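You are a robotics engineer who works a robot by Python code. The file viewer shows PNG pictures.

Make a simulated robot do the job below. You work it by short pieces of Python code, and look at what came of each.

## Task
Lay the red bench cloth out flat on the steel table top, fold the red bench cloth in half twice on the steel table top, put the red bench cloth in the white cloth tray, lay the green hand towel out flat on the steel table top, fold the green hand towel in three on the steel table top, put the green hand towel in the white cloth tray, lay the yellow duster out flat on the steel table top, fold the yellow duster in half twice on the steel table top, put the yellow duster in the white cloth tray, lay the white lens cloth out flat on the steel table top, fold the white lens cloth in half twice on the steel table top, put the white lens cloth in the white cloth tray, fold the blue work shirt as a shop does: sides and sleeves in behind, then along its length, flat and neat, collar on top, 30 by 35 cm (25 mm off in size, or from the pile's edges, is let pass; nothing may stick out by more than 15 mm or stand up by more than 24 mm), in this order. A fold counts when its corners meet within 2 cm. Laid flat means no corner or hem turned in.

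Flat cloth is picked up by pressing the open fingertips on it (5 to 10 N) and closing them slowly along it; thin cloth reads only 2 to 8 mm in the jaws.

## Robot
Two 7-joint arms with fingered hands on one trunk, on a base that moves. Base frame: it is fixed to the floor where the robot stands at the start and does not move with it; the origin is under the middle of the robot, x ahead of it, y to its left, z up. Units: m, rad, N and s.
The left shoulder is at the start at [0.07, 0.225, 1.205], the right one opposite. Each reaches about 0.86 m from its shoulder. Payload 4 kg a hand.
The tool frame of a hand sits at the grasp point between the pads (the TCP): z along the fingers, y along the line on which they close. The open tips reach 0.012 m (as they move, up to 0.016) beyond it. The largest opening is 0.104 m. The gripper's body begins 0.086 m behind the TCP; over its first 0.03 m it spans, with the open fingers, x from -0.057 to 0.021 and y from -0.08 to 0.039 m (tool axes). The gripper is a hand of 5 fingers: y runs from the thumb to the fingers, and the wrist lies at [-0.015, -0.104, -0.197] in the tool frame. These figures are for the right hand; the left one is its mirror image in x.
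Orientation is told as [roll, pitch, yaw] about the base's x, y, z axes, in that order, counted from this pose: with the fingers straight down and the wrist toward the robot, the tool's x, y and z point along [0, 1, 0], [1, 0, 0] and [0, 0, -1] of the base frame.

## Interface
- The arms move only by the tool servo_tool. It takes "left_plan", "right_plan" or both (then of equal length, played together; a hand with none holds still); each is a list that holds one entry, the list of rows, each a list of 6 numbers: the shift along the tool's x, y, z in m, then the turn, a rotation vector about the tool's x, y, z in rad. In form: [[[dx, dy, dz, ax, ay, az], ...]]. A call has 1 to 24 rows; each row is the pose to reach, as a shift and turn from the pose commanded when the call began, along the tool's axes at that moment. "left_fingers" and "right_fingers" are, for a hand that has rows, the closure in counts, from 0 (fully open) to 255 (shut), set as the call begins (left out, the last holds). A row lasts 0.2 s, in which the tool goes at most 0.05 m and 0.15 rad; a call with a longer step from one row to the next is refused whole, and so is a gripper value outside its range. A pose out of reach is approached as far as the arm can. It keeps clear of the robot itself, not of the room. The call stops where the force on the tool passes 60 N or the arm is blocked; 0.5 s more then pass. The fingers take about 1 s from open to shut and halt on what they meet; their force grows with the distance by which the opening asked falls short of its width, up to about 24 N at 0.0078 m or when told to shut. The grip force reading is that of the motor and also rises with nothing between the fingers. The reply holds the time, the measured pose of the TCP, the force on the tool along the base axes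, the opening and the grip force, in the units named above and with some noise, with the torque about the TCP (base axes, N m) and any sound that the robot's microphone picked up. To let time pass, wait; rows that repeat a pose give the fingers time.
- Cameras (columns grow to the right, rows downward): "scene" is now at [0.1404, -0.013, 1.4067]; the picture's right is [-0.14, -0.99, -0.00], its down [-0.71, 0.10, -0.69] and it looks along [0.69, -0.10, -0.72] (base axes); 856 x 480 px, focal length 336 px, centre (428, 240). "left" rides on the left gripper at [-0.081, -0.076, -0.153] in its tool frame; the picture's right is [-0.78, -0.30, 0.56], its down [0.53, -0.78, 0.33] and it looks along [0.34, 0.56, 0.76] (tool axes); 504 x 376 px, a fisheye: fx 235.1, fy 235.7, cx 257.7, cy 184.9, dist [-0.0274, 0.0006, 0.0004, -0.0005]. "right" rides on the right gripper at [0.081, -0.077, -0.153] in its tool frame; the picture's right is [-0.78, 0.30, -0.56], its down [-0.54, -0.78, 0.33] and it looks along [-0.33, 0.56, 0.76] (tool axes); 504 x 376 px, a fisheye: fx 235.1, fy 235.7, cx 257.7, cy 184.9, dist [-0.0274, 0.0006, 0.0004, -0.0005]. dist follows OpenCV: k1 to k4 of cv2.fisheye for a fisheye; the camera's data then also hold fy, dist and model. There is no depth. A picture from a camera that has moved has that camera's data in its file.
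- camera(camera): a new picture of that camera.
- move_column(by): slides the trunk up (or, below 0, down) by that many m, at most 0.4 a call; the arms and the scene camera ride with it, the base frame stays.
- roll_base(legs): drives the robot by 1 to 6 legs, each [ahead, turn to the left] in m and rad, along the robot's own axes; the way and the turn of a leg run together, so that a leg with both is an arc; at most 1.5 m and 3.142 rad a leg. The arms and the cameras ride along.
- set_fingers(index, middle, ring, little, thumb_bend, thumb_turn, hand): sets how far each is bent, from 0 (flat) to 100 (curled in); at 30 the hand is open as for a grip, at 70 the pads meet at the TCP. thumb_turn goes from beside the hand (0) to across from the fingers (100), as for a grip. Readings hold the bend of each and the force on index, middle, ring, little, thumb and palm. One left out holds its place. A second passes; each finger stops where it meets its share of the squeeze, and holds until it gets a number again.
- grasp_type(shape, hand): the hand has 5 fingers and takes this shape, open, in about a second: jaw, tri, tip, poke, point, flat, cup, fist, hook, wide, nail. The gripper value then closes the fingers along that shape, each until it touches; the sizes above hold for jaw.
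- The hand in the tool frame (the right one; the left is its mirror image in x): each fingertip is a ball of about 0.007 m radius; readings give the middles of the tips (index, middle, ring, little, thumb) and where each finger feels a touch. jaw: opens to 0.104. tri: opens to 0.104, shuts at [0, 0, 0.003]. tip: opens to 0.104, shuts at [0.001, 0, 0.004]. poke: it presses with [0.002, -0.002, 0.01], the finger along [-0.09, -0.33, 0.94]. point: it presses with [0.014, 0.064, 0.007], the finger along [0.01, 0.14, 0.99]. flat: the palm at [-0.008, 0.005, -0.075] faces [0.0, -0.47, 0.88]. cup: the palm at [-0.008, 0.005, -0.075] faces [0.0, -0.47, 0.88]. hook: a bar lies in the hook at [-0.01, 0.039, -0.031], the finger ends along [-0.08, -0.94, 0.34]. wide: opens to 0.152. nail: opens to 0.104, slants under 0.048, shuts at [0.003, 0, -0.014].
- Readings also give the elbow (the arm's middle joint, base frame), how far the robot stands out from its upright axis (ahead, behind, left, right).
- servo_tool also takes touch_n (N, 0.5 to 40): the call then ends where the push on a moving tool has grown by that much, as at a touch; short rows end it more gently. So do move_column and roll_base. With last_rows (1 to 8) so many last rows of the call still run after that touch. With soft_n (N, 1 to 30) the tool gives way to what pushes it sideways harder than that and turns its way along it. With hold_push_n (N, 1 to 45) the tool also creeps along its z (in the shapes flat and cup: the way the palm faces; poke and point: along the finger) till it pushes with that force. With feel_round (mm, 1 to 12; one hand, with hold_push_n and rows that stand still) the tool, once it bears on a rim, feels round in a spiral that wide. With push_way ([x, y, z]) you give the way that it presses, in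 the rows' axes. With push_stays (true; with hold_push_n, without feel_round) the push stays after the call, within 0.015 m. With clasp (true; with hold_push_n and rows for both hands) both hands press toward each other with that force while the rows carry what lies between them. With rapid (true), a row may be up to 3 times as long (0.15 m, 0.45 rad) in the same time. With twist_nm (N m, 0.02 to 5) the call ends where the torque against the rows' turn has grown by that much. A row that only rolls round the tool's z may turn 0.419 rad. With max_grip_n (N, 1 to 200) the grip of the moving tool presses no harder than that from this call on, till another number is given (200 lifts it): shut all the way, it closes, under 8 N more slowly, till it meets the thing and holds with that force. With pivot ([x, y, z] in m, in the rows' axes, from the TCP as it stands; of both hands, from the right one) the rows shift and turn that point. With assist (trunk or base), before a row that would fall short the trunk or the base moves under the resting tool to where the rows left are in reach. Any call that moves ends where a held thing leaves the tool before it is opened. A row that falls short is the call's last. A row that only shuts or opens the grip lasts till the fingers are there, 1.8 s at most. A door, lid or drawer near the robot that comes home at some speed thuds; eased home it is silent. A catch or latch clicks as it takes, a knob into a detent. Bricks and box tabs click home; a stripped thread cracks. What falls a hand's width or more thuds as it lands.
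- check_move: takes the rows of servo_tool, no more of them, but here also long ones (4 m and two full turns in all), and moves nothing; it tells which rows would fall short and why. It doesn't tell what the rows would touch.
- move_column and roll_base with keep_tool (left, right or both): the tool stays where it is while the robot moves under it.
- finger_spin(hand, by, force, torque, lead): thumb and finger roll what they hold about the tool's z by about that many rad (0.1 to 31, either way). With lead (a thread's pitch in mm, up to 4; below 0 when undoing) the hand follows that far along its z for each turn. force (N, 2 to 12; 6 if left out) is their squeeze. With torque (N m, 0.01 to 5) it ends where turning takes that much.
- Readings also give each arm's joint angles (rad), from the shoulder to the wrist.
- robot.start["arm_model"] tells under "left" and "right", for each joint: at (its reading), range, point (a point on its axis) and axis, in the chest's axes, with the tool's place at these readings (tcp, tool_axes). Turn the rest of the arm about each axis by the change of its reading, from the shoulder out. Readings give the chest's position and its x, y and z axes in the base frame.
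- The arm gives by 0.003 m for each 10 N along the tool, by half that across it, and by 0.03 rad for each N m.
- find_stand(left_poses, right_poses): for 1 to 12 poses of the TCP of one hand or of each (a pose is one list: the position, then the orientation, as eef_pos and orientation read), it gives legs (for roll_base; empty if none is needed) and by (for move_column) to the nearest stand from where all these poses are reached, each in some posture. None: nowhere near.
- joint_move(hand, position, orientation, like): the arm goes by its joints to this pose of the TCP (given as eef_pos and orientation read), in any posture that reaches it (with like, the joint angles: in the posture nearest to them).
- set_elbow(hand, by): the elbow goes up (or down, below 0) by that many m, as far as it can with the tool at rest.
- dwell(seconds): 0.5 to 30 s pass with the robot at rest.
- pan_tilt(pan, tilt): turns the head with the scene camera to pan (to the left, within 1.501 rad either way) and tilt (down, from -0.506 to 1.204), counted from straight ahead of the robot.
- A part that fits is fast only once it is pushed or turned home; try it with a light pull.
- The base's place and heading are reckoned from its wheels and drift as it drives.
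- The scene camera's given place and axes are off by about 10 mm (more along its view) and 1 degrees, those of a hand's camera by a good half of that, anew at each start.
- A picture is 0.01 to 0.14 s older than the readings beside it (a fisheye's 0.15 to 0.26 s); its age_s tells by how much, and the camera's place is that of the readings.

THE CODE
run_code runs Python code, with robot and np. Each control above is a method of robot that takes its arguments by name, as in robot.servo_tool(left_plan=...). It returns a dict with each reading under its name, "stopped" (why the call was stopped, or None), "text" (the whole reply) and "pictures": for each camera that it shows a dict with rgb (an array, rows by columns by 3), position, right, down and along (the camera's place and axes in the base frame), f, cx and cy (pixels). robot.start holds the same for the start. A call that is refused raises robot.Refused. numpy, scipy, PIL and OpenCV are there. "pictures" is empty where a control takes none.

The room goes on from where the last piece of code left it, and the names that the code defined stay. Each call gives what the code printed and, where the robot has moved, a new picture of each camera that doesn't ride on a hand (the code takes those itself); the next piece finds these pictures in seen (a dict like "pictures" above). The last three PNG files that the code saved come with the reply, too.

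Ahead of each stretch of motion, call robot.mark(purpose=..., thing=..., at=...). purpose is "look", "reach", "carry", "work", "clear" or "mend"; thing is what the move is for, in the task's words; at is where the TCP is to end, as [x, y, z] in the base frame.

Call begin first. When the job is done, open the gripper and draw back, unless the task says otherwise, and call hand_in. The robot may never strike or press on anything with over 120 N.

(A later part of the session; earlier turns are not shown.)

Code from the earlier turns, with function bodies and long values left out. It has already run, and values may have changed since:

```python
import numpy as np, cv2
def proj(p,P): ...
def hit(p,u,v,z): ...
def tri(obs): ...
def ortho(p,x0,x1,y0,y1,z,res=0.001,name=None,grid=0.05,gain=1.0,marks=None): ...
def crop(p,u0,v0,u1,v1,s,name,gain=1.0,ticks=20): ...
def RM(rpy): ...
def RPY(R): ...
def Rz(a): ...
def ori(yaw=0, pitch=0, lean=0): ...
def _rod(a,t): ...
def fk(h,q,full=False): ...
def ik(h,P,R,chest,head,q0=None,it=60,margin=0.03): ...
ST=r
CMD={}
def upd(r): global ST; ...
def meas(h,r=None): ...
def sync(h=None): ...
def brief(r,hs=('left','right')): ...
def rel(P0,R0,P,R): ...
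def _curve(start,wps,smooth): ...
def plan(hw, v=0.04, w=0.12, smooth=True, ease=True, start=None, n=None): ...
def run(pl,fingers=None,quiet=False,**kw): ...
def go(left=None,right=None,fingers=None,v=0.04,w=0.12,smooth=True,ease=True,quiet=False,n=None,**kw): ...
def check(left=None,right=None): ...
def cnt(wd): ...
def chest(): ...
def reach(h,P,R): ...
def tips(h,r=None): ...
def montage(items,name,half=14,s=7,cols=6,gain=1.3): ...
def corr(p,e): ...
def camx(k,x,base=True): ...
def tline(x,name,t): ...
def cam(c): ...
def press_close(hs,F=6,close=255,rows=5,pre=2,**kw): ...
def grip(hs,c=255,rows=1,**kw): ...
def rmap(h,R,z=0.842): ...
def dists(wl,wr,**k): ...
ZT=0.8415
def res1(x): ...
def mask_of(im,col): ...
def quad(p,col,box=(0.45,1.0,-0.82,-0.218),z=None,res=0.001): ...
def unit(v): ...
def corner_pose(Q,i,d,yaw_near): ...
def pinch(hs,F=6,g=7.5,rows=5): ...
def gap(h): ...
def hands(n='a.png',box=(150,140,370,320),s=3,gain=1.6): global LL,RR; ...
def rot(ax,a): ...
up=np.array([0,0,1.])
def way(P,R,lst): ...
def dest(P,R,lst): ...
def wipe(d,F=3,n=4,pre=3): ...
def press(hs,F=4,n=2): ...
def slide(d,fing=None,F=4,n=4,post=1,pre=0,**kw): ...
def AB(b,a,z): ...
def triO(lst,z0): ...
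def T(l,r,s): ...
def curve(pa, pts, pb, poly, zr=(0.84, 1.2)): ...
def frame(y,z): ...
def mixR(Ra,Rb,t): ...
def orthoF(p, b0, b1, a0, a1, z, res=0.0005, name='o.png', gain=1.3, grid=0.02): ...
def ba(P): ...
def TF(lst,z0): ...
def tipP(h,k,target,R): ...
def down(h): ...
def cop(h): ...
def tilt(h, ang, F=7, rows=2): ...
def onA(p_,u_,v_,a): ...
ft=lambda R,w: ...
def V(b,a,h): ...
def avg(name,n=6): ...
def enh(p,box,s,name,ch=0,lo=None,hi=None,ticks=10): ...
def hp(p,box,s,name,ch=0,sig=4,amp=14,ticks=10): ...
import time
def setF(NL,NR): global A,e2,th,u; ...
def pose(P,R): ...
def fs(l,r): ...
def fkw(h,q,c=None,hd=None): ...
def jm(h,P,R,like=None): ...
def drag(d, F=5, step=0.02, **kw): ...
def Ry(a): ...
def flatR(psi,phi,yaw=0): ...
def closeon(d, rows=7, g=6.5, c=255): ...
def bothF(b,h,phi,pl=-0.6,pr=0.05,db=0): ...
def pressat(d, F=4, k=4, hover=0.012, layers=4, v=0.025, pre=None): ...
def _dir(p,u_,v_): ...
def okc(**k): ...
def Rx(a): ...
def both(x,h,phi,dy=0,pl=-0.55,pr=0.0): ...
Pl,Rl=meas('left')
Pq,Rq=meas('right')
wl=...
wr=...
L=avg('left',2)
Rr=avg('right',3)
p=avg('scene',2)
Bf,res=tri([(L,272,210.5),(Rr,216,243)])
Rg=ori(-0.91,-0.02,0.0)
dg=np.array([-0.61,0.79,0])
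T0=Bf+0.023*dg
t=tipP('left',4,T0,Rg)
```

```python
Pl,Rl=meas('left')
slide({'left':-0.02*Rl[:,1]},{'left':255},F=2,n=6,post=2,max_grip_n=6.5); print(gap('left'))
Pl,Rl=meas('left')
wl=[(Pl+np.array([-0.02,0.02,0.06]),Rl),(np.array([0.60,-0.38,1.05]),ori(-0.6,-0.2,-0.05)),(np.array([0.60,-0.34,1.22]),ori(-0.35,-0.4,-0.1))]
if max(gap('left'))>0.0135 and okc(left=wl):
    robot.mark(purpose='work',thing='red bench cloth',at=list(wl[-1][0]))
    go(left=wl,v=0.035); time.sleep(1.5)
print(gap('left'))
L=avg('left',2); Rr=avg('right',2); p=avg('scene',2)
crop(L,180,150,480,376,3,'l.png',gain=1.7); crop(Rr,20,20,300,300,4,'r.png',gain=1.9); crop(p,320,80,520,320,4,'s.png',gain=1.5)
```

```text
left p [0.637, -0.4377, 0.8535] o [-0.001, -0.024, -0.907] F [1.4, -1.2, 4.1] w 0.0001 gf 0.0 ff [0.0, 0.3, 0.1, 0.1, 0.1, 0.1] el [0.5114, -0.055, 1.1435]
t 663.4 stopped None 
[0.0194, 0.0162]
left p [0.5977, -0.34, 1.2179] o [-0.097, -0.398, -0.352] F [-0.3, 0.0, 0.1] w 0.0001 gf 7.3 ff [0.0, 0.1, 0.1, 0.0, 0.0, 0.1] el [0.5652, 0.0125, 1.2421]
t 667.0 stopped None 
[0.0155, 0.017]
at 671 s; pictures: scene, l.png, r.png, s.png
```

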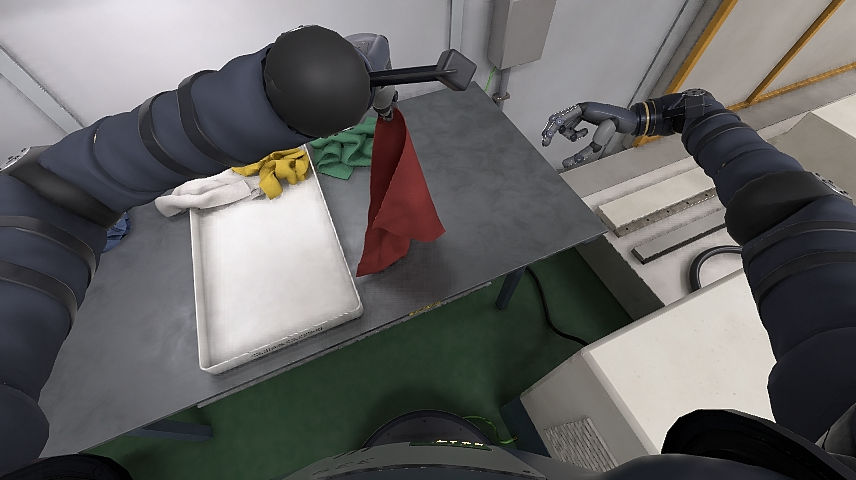

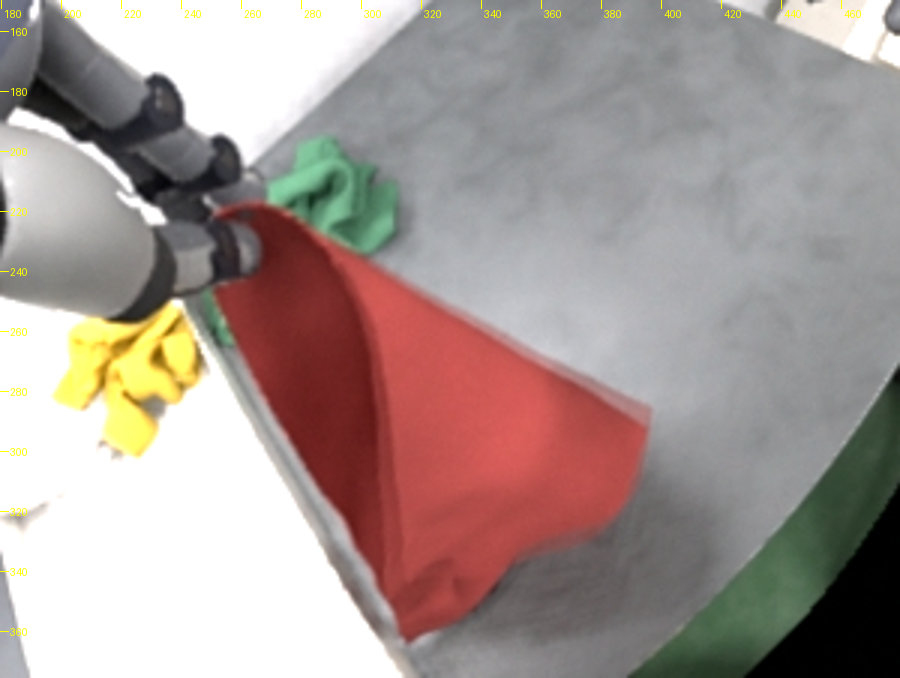

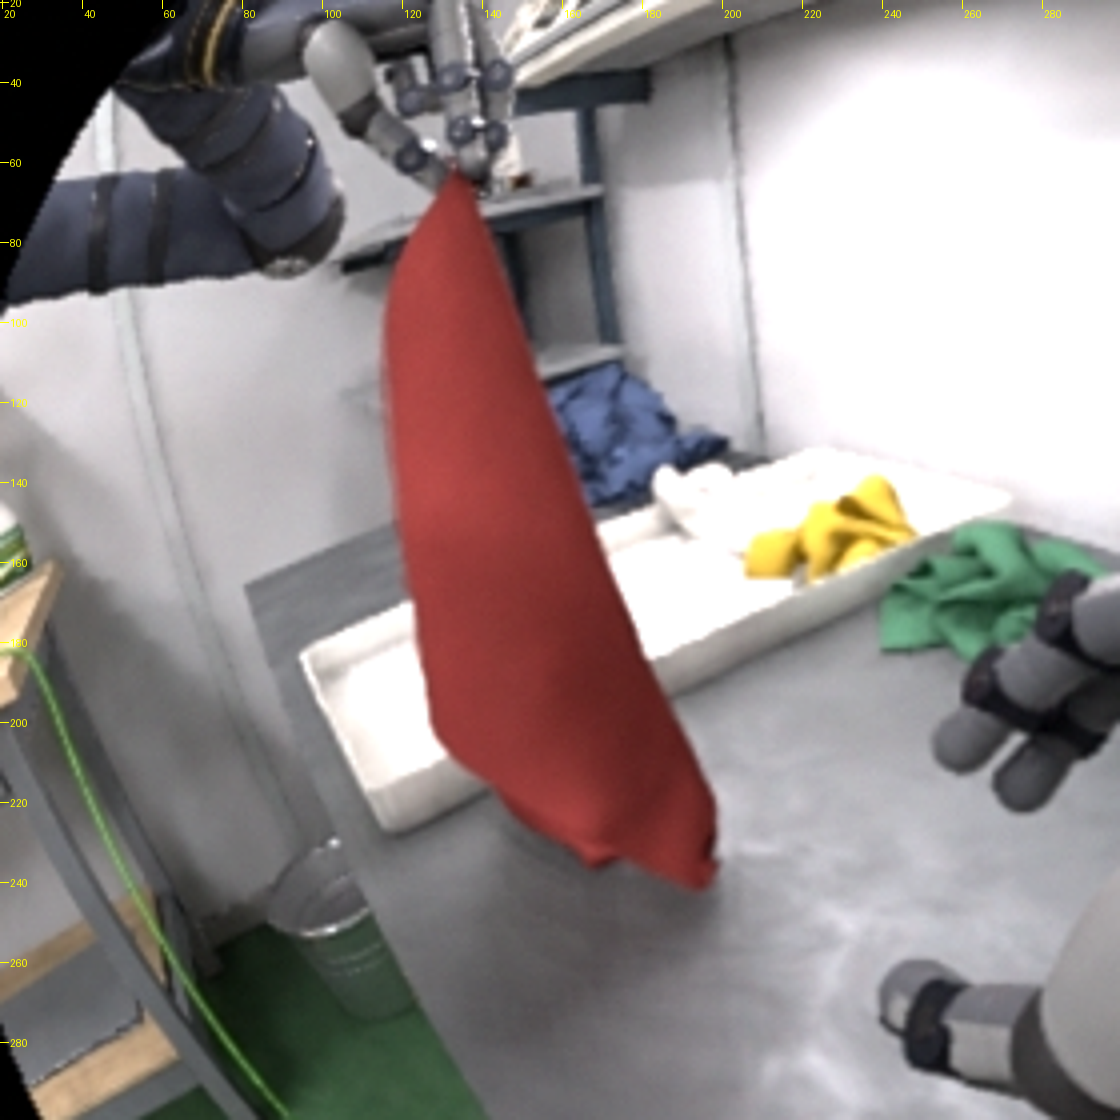

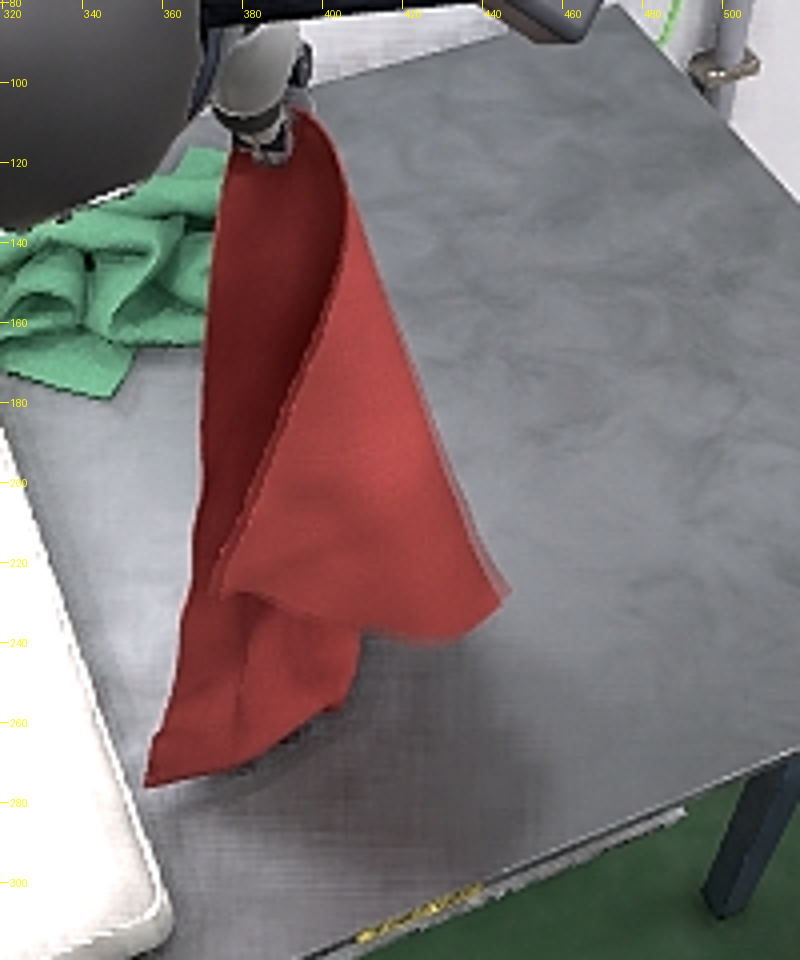

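```python
p=avg('scene',1); L=avg('left',1); Rr=avg('right',1)
Bn,res=tri([(p,373.5,228),(L,310,358)]); print(Bn,res)
Pl,Rl=meas('left')
for yaw,pit,ln,P in((1.3,0.0,-0.5,(0.64,-0.32,1.25)),(1.1,0.0,-0.5,(0.64,-0.32,1.25)),(1.1,0.2,-0.6,(0.64,-0.30,1.25)),(0.9,0.1,-0.5,(0.64,-0.30,1.25))):
    R1=ori(yaw,pit,ln); wl=[((Pl+P)/2,mixR(Rl,R1,0.5)),(np.array(P),R1)]; ok=okc(left=wl); print(yaw,ok, (np.array(P)+R1@[0.015,-0.104,-0.197]).round(2))
    if ok: break
```

```text
[ 0.5262 -0.2754  1.0619] [0.0015, 0.0015]
1.3 True [ 0.51 -0.39  1.42]
at 671 s; pictures: scene
```

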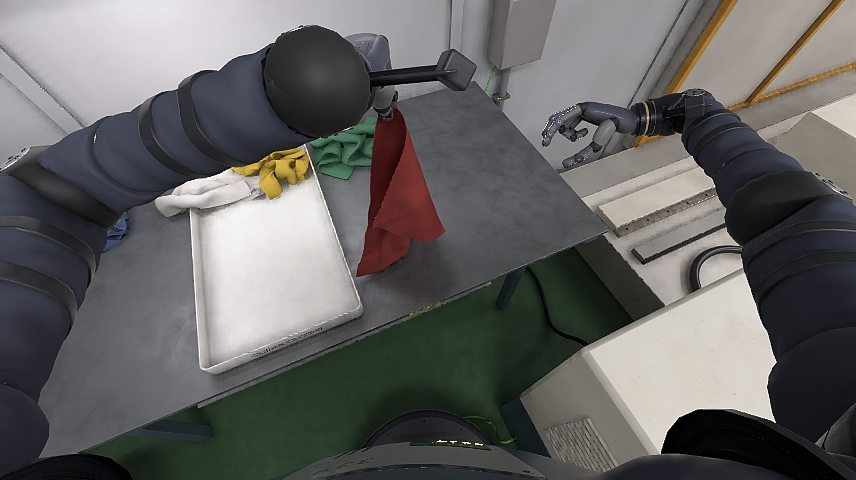

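```python
R1=ori(1.3,0.0,-0.45); P=np.array([0.69,-0.32,1.25]); Pq,Rq=meas('right')
RK=frame([0.35,-0.94,0],[0.92,0.34,-0.2]); Pp=np.array([0.54,-0.44,1.10])
wl=[((Pl+P)/2,mixR(Rl,R1,0.5)),(P,R1)]; wr=[(np.array([0.54,-0.56,1.08]),mixR(Rq,RK,0.55)),(Pp,RK)]
if okc(left=wl,right=wr):
    go(left=wl,right=wr,v=0.03,w=0.13); robot.dwell(seconds=2.0)
else: check(left=wl,right=wr)
print(gap('left'))
L=avg('left',1); Rr=avg('right',1); p=avg('scene',1)
crop(L,180,150,480,376,3,'l.png',gain=1.7); crop(Rr,60,80,360,340,4,'r.png',gain=1.9); crop(p,320,80,520,320,4,'s.png',gain=1.5)
```

```text
left p [0.6896, -0.3209, 1.2491] o [-0.446, -0.008, 1.298] F [-1.0, -0.4, -0.4] w 0.0001 gf 6.2 ff [0.0, 0.0, 0.1, 0.0, 0.0, 0.0] el [0.5388, -0.0892, 1.4328]
right p [0.5422, -0.4405, 1.0978] o [1.372, -0.005, -1.219] F [-0.6, 0.3, -0.2] w 0.0387 gf 0.1 ff [0.0, 0.1, 0.1, 0.0, 0.0, 0.1] el [0.0801, -0.592, 1.0474]
t 674.9 stopped None 
[0.0156, 0.0181]
at 678 s; pictures: scene, l.png, r.png, s.png
```

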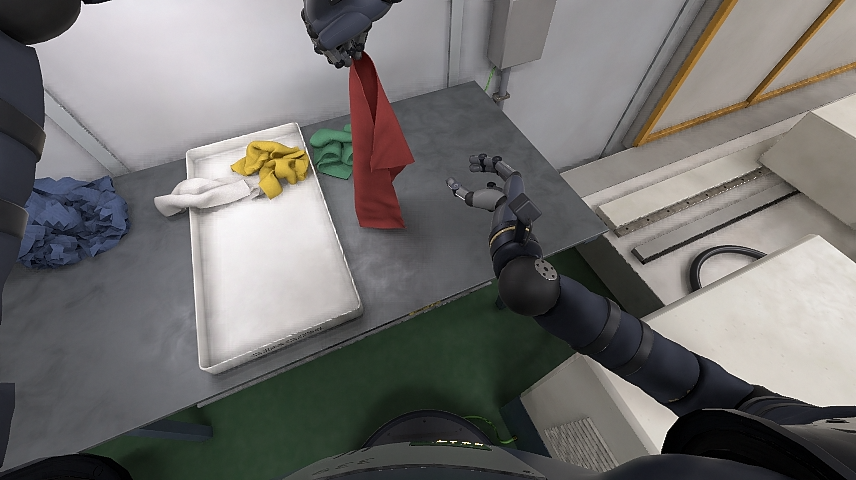

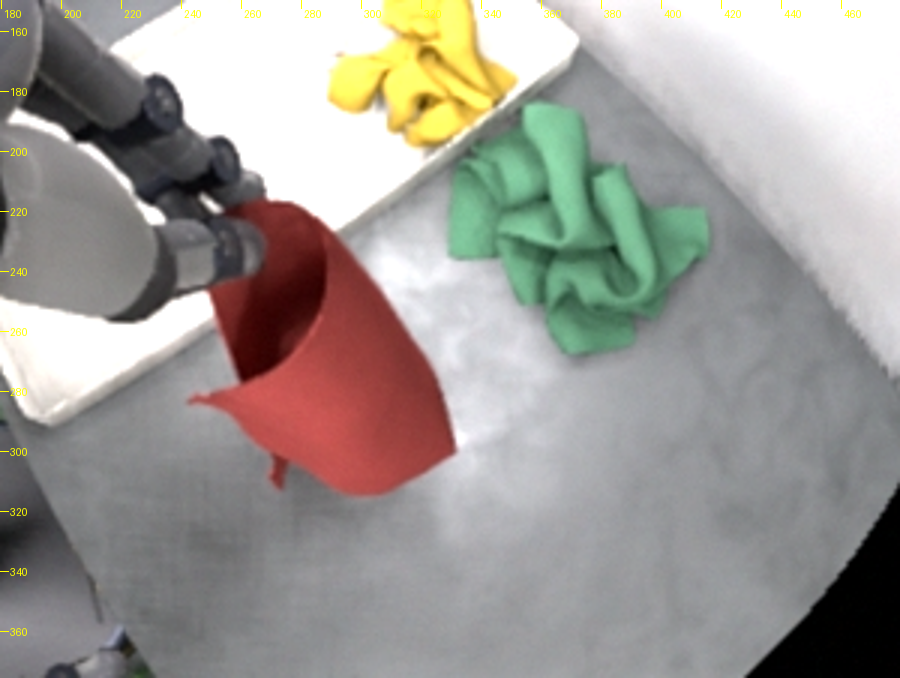

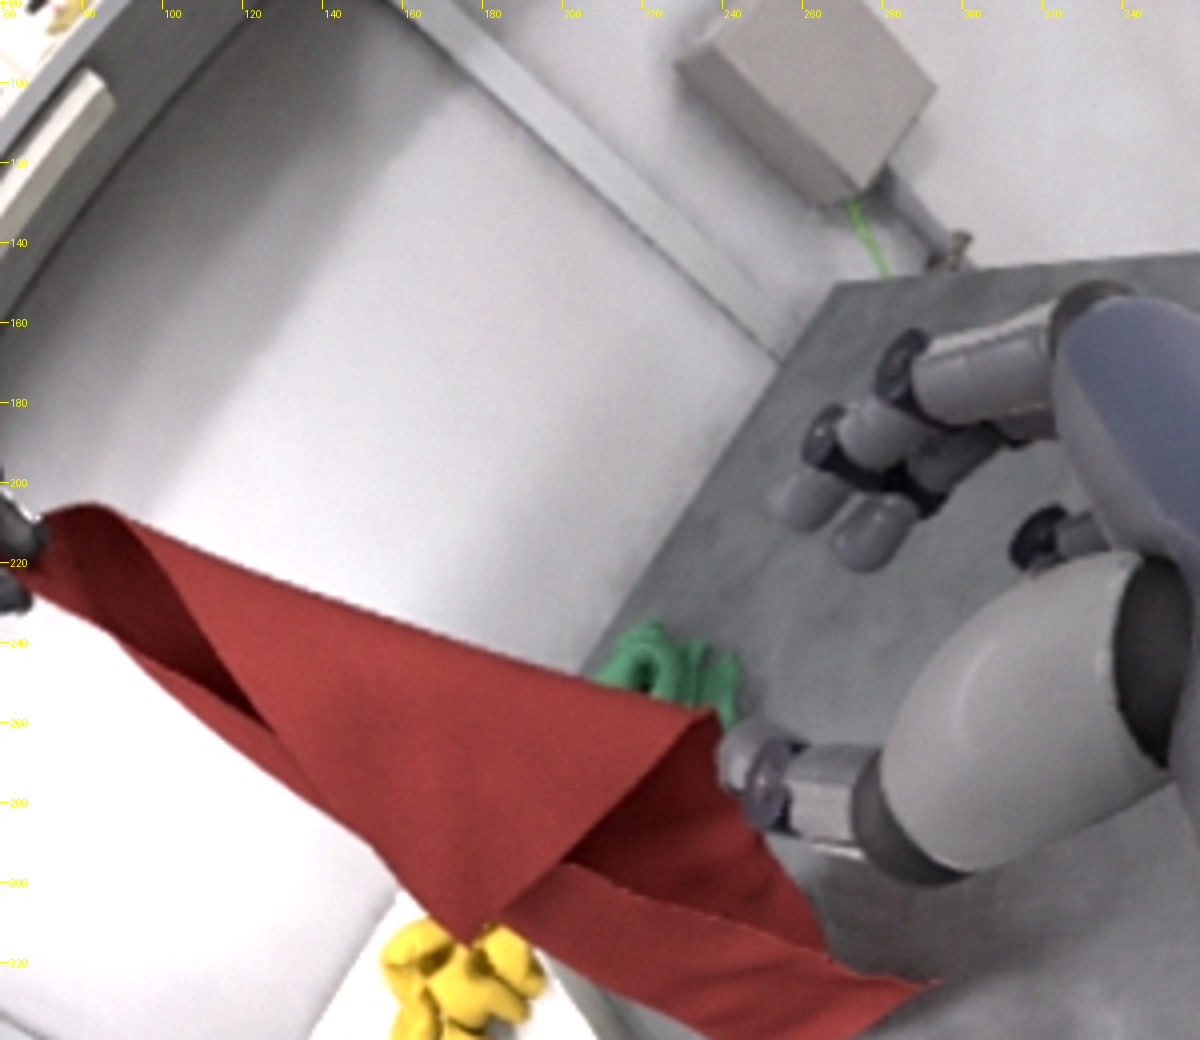

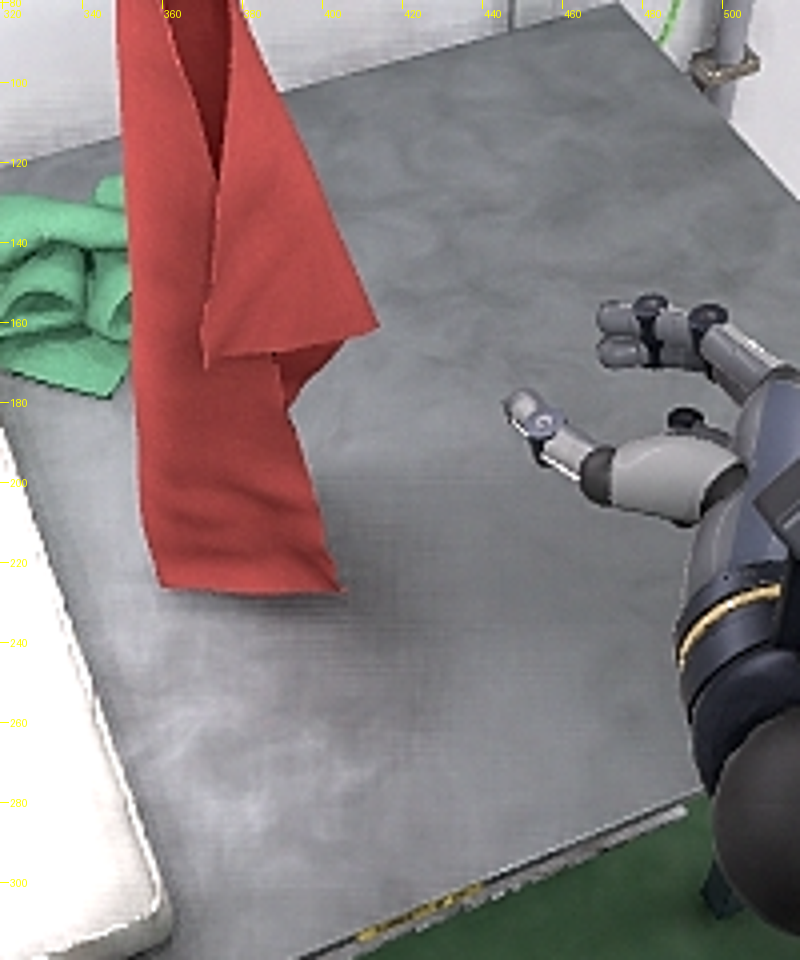

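```python
Bn,res=tri([(L,242,283),(Rr,176,315.5),(p,371,172)]); print(Bn,res)
print('upper',curve(Rr,[(165,305),(152,291),(135,272),(120,252)],p,[(371,172),(370,160),(372,145),(374,125),(377,95)]))
print('lower',curve(Rr,[(185,309),(200,296),(220,275),(238,257)],p,[(371,172),(373,168.5),(390,167),(414,160.5)]))
print('lower L',curve(Rr,[(185,309),(200,296),(220,275),(238,257)],L,[(242,283),(255,287),(272,302),(297,314),(331,300)]))
print('Tf edge',curve(Rr,[(202,296),(240,308),(293,325)],p,[(388,168),(391,183),(399,205),(406,227)]))
```

```text
[ 0.6349 -0.3115  1.0707] [0.0025, 0.0005, 0.0028]
upper [[ 0.649 -0.314  1.084  0.   ]
 [ 0.654 -0.322  1.106  0.   ]
 [ 0.66  -0.331  1.135  0.   ]
 [ 0.667 -0.341  1.161  0.   ]]
lower [[ 0.66  -0.316  1.05   0.   ]
 [ 0.684 -0.336  1.027  0.   ]
 [ 0.69  -0.379  1.013  0.   ]
 [ 0.716 -0.417  0.985  0.   ]]
lower L [[ 0.642 -0.323  1.061  0.   ]
 [ 0.65  -0.345  1.048  0.   ]
 [ 0.665 -0.382  1.03   0.   ]
 [ 0.737 -0.416  0.971  0.   ]]
Tf edge [[ 0.655 -0.346  1.042  0.   ]
 [ 0.655 -0.352  0.975  0.   ]
 [ 0.631 -0.361  0.876  0.005]]
at 678 s; pictures: none, as the robot has not moved
```

```python
RK=frame([-0.12,-1,0],[0.97,-0.12,-0.22]); G=np.array([0.648,-0.3175,1.072]); tR=G-0.004*RK[:,2]
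wr=[(np.array([0.56,-0.36,1.095]),mixR(meas('right')[1],RK,0.6)),(tR-0.04*RK[:,2],RK)]
if okc(right=wr+[(tR,RK)]):
    robot.mark(purpose='reach',thing='red bench cloth',at=list(tR))
    go(right=wr,v=0.025,fingers={'right':cnt(0.032)})
else: check(right=wr+[(tR,RK)])
L=avg('left',1); Rr=avg('right',1); p=avg('scene',1)
crop(L,160,220,320,350,6,'l.png',gain=1.7); crop(Rr,160,150,340,310,5,'r.png',gain=1.9); crop(p,330,120,430,220,7,'s.png',gain=1.5)
```

```text
right p [0.607, -0.3149, 1.0785] o [1.352, -0.002, -1.696] F [-0.4, -0.1, -0.9] w 0.0305 gf 0.0 ff [0.0, 0.0, 0.0, 0.1, 0.1, 0.1] el [0.2161, -0.3993, 1.0172]
t 681.1 stopped None
at 681 s; pictures: scene, l.png, r.png, s.png
```

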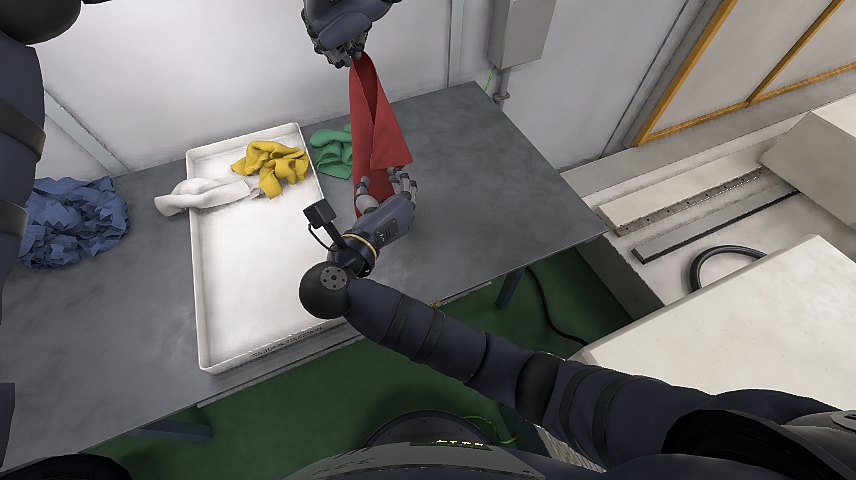

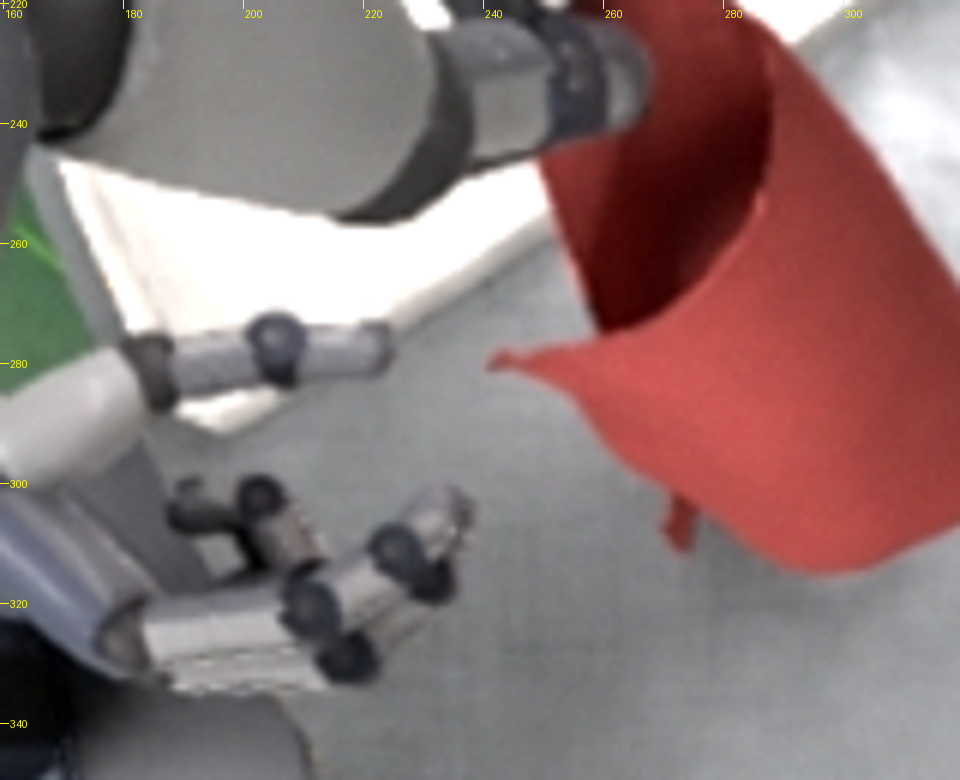

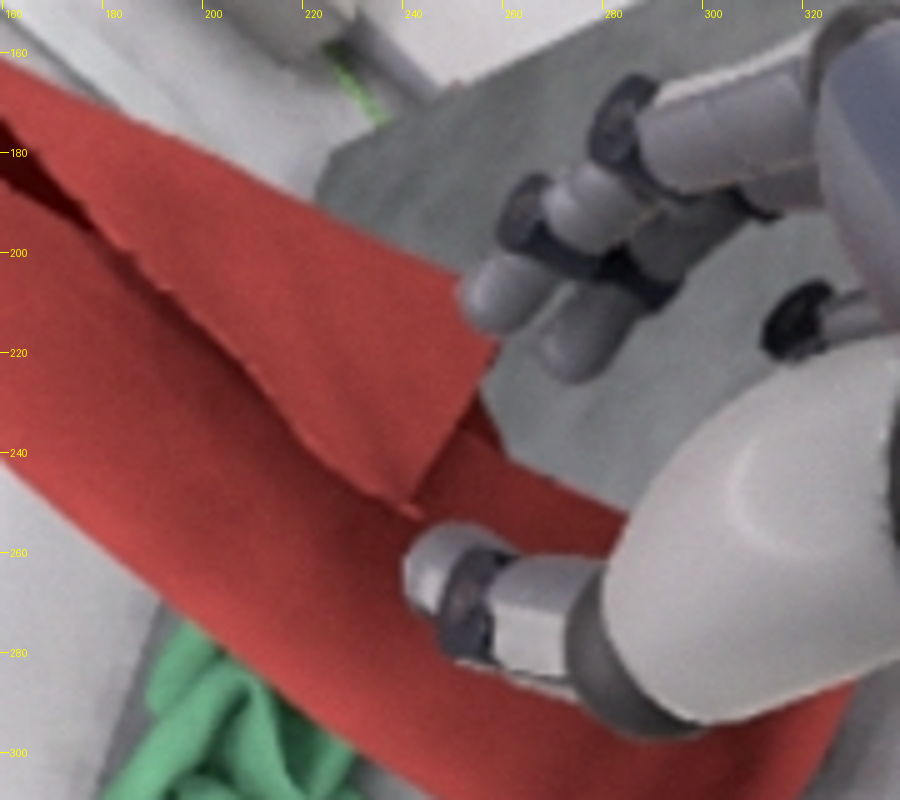

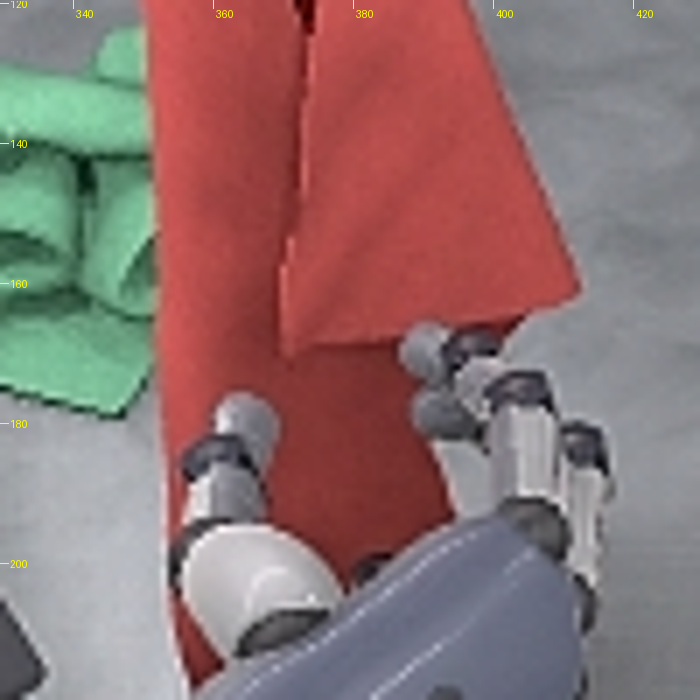

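```python
Bn,res=tri([(L,240.5,280),(Rr,244,253),(p,370.5,170.5)]); print(Bn,res)
tR=Bn+np.array([0.014,-0.001,0.001])
go(right=[(tR-0.025*RK[:,2]+np.array([0,0.002,0]),RK),(tR,RK)],v=0.012,quiet=True)
closeon({'right':[tR+np.array([0.001,-0.004,0]),tR+np.array([0.0,-0.008,0])]},rows=8,g=6.5)
L=avg('left',1); Rr=avg('right',1)
crop(L,160,220,320,350,6,'l.png',gain=1.7); crop(Rr,160,150,340,310,5,'r.png',gain=1.9)
```

```text
[ 0.6352 -0.3086  1.0723] [0.0005, 0.0021, 0.0024]
right p [0.6517, -0.3185, 1.0723] o [1.351, -0.001, -1.695] F [-0.1, 0.3, 0.7] w 0.0003 gf 6.7 ff [0.0, 0.1, 0.0, 0.1, 0.1, 0.0] el [0.2944, -0.4468, 1.0675]
t 685.8 stopped None 
right gap [0.0109, 0.0112]
at 687 s; pictures: scene, l.png, r.png
```

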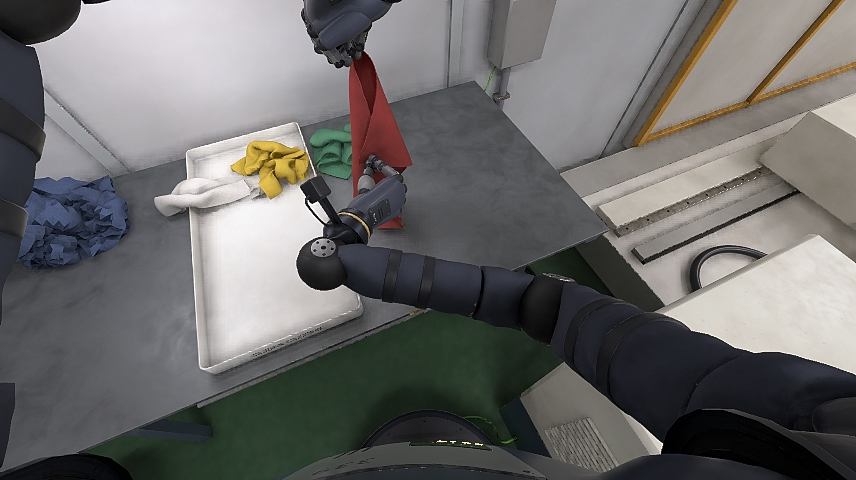

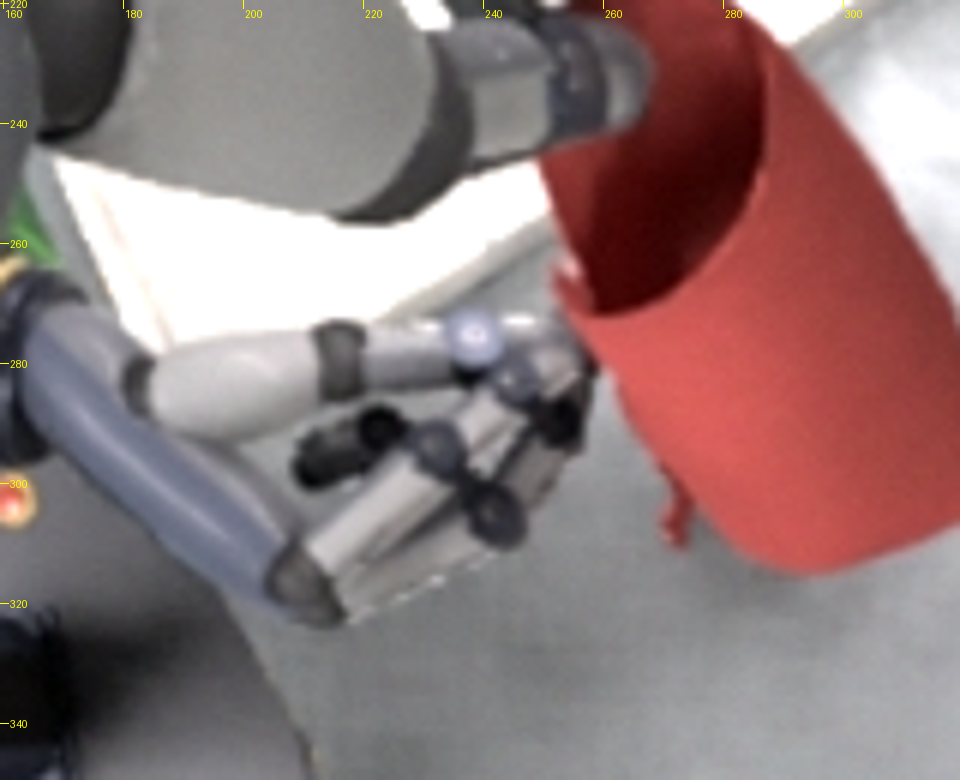

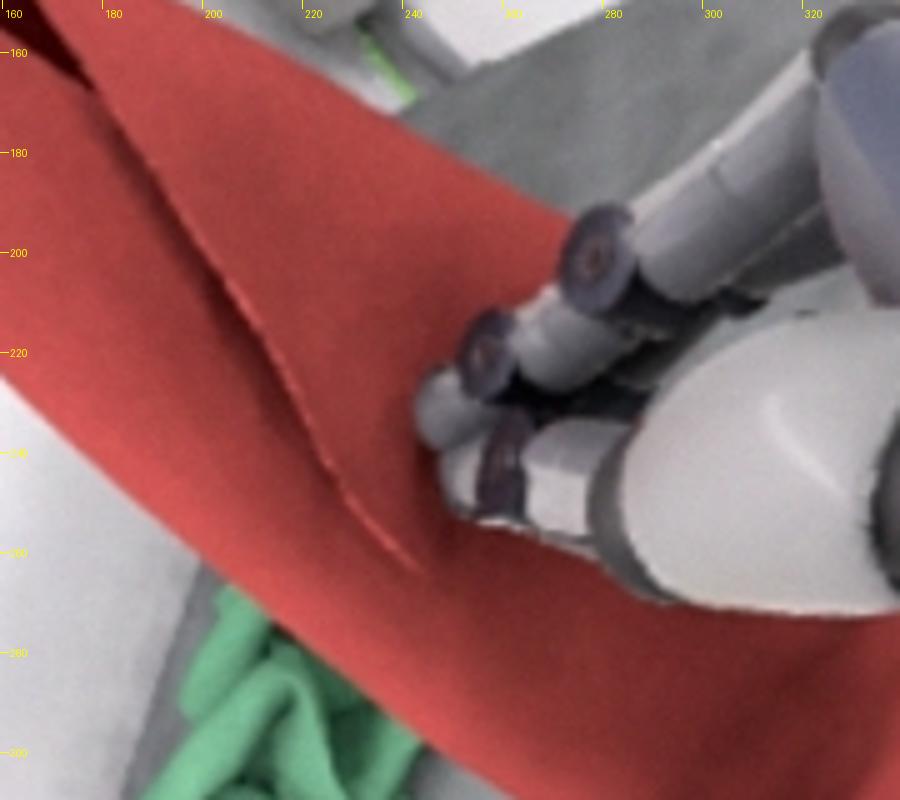

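```python
for a in(-0.55,-0.4,-0.25):
    RK2=Rz(a)@RK; T0=np.array([0.655,-0.290,1.075]); t=T0-RK2@np.array([0,-0.04,0.003])
    wr=[(np.array([0.615,-0.31,1.08]),mixR(RK,RK2,0.4)),(t-0.04*RK2[:,2],RK2)]
    ok=okc(right=wr+[(t,RK2)]); print(a,ok)
    if ok: break
robot.mark(purpose='mend',thing='red bench cloth',at=list(t))
go(right=wr,v=0.025,fingers={'right':cnt(0.065)}); robot.dwell(seconds=1.5)
L=avg('left',1); Rr=avg('right',1); p=avg('scene',1)
crop(L,160,220,320,350,6,'l.png',gain=1.7); crop(Rr,160,150,340,310,5,'r.png',gain=1.9); crop(p,330,120,430,220,7,'s.png',gain=1.5)
```

```text
-0.55 False
-0.4 False
-0.25 False
right p [0.6024, -0.3139, 1.0825] o [1.347, -0.001, -1.906] F [-0.7, 0.1, -0.7] w 0.0655 gf 0.0 ff [0.0, 0.1, 0.0, 0.1, 0.1, 0.0] el [0.2782, -0.3989, 1.0537]
t 691.5 stopped None
at 695 s; pictures: scene, l.png, r.png, s.png
```

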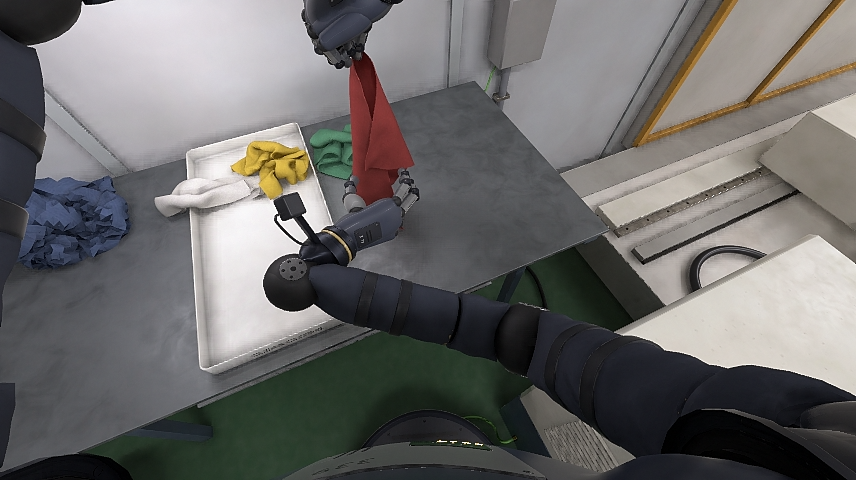

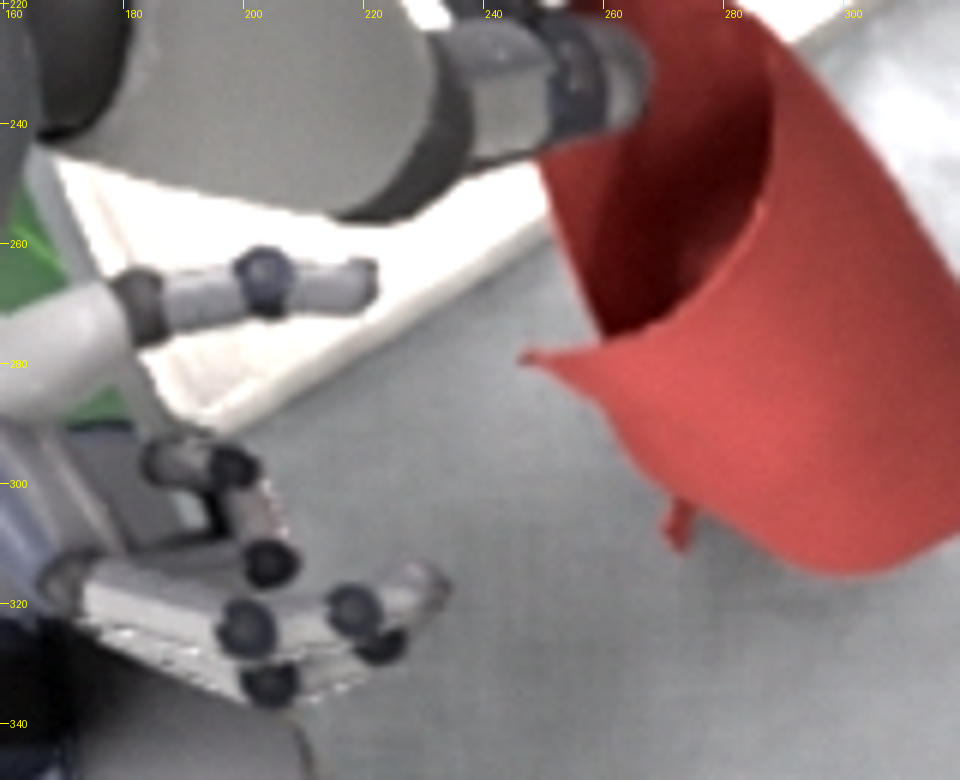

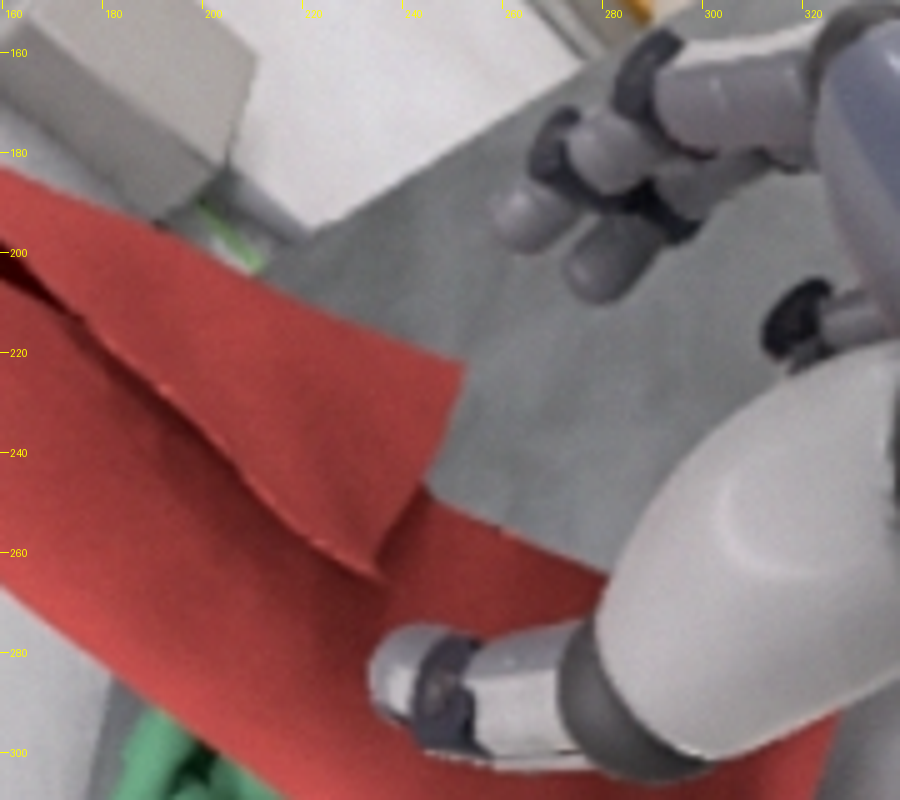

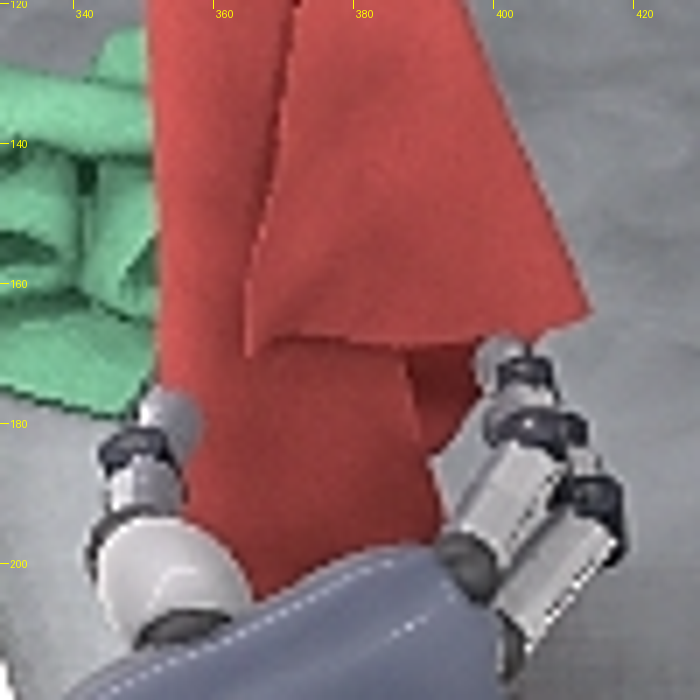

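```python
Bn,res=tri([(L,246,279),(Rr,236,265.5),(p,365.5,171)]); print(Bn,res)
sync('right'); RK3=Rz(-0.13)@RK
t1=tipP('right',4,Bn+np.array([0.023,0.017,0.002]),RK3); t2=tipP('right',4,Bn+np.array([0.021,-0.003,0.002]),RK3)
wr=[(t1-0.03*RK3[:,2],RK3),(t1,RK3),(t2,RK3)]
print(okc(right=wr+[(t2-0.032*RK3[:,1],RK3)]))
go(right=wr,v=0.012)
L=avg('left',1); Rr=avg('right',1)
crop(L,160,220,320,350,6,'l.png',gain=1.7); crop(Rr,160,150,340,310,5,'r.png',gain=1.9)
```

```text
[ 0.6443 -0.3058  1.0677] [0.0052, 0.0006, 0.0048]
True
right p [0.6545, -0.3452, 1.0705] o [1.352, -0.004, -1.823] F [-0.6, -0.3, -0.1] w 0.0655 gf 0.0 ff [0.0, 0.0, 0.0, 0.0, 0.0, 0.0] el [0.314, -0.4482, 1.0877]
t 696.8 stopped None
at 697 s; pictures: scene, l.png, r.png
```

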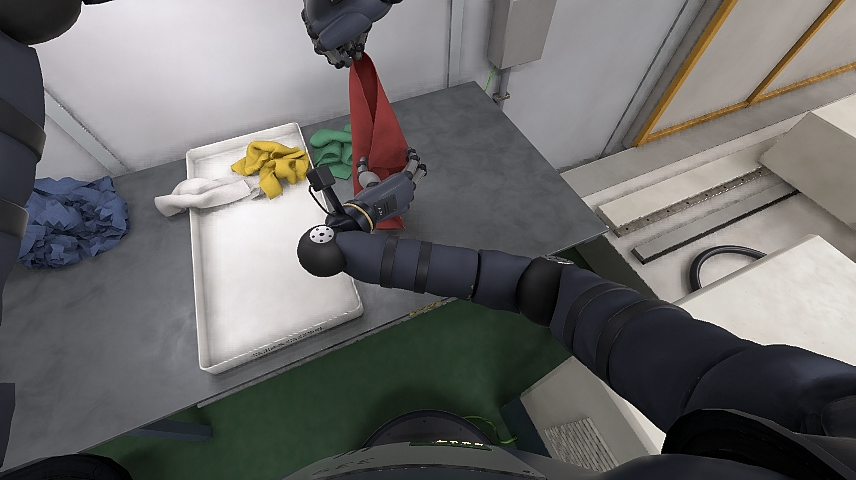

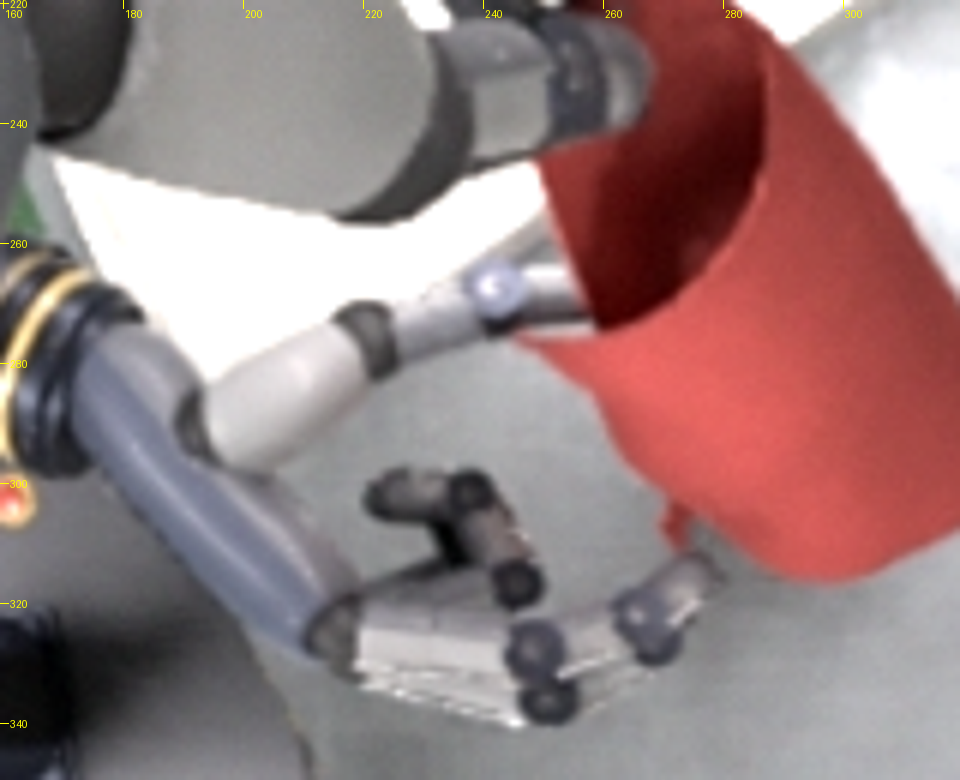

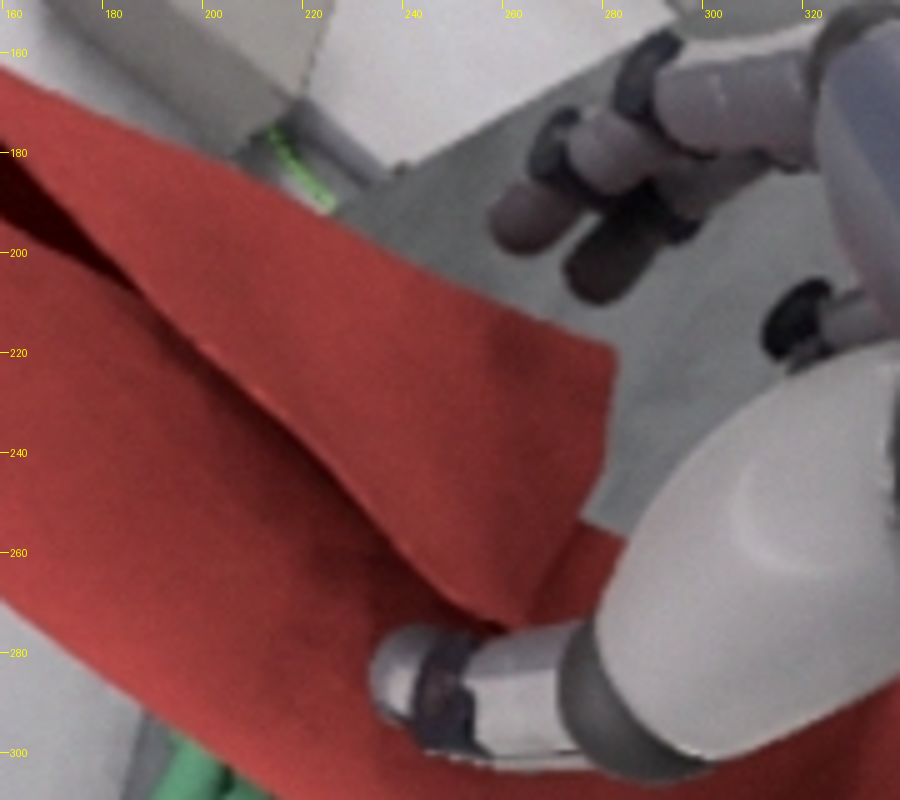

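```python
Pq,Rq=CMD['right']
go(right=[(Pq+np.array([-0.001,-0.013,-0.002]),Rq)],v=0.008,quiet=True); Pq,Rq=CMD['right']
closeon({'right':[Pq-0.014*Rq[:,1],Pq-0.028*Rq[:,1]-0.002*Rq[:,2]]},rows=11,g=6.5)
L=avg('left',1); Rr=avg('right',1)
crop(L,160,220,320,350,6,'l.png',gain=1.7); crop(Rr,160,150,340,310,5,'r.png',gain=1.9)
```

```text
right p [0.6581, -0.332, 1.0694] o [1.351, -0.002, -1.822] F [-0.2, 1.0, 0.3] w 0.0001 gf 0.0 ff [0.0, 0.0, 0.1, 0.0, 0.1, 0.1] el [0.3152, -0.435, 1.0852]
t 700.7 stopped None 
right gap [0.0181, 0.0177]
at 702 s; pictures: scene, l.png, r.png
```

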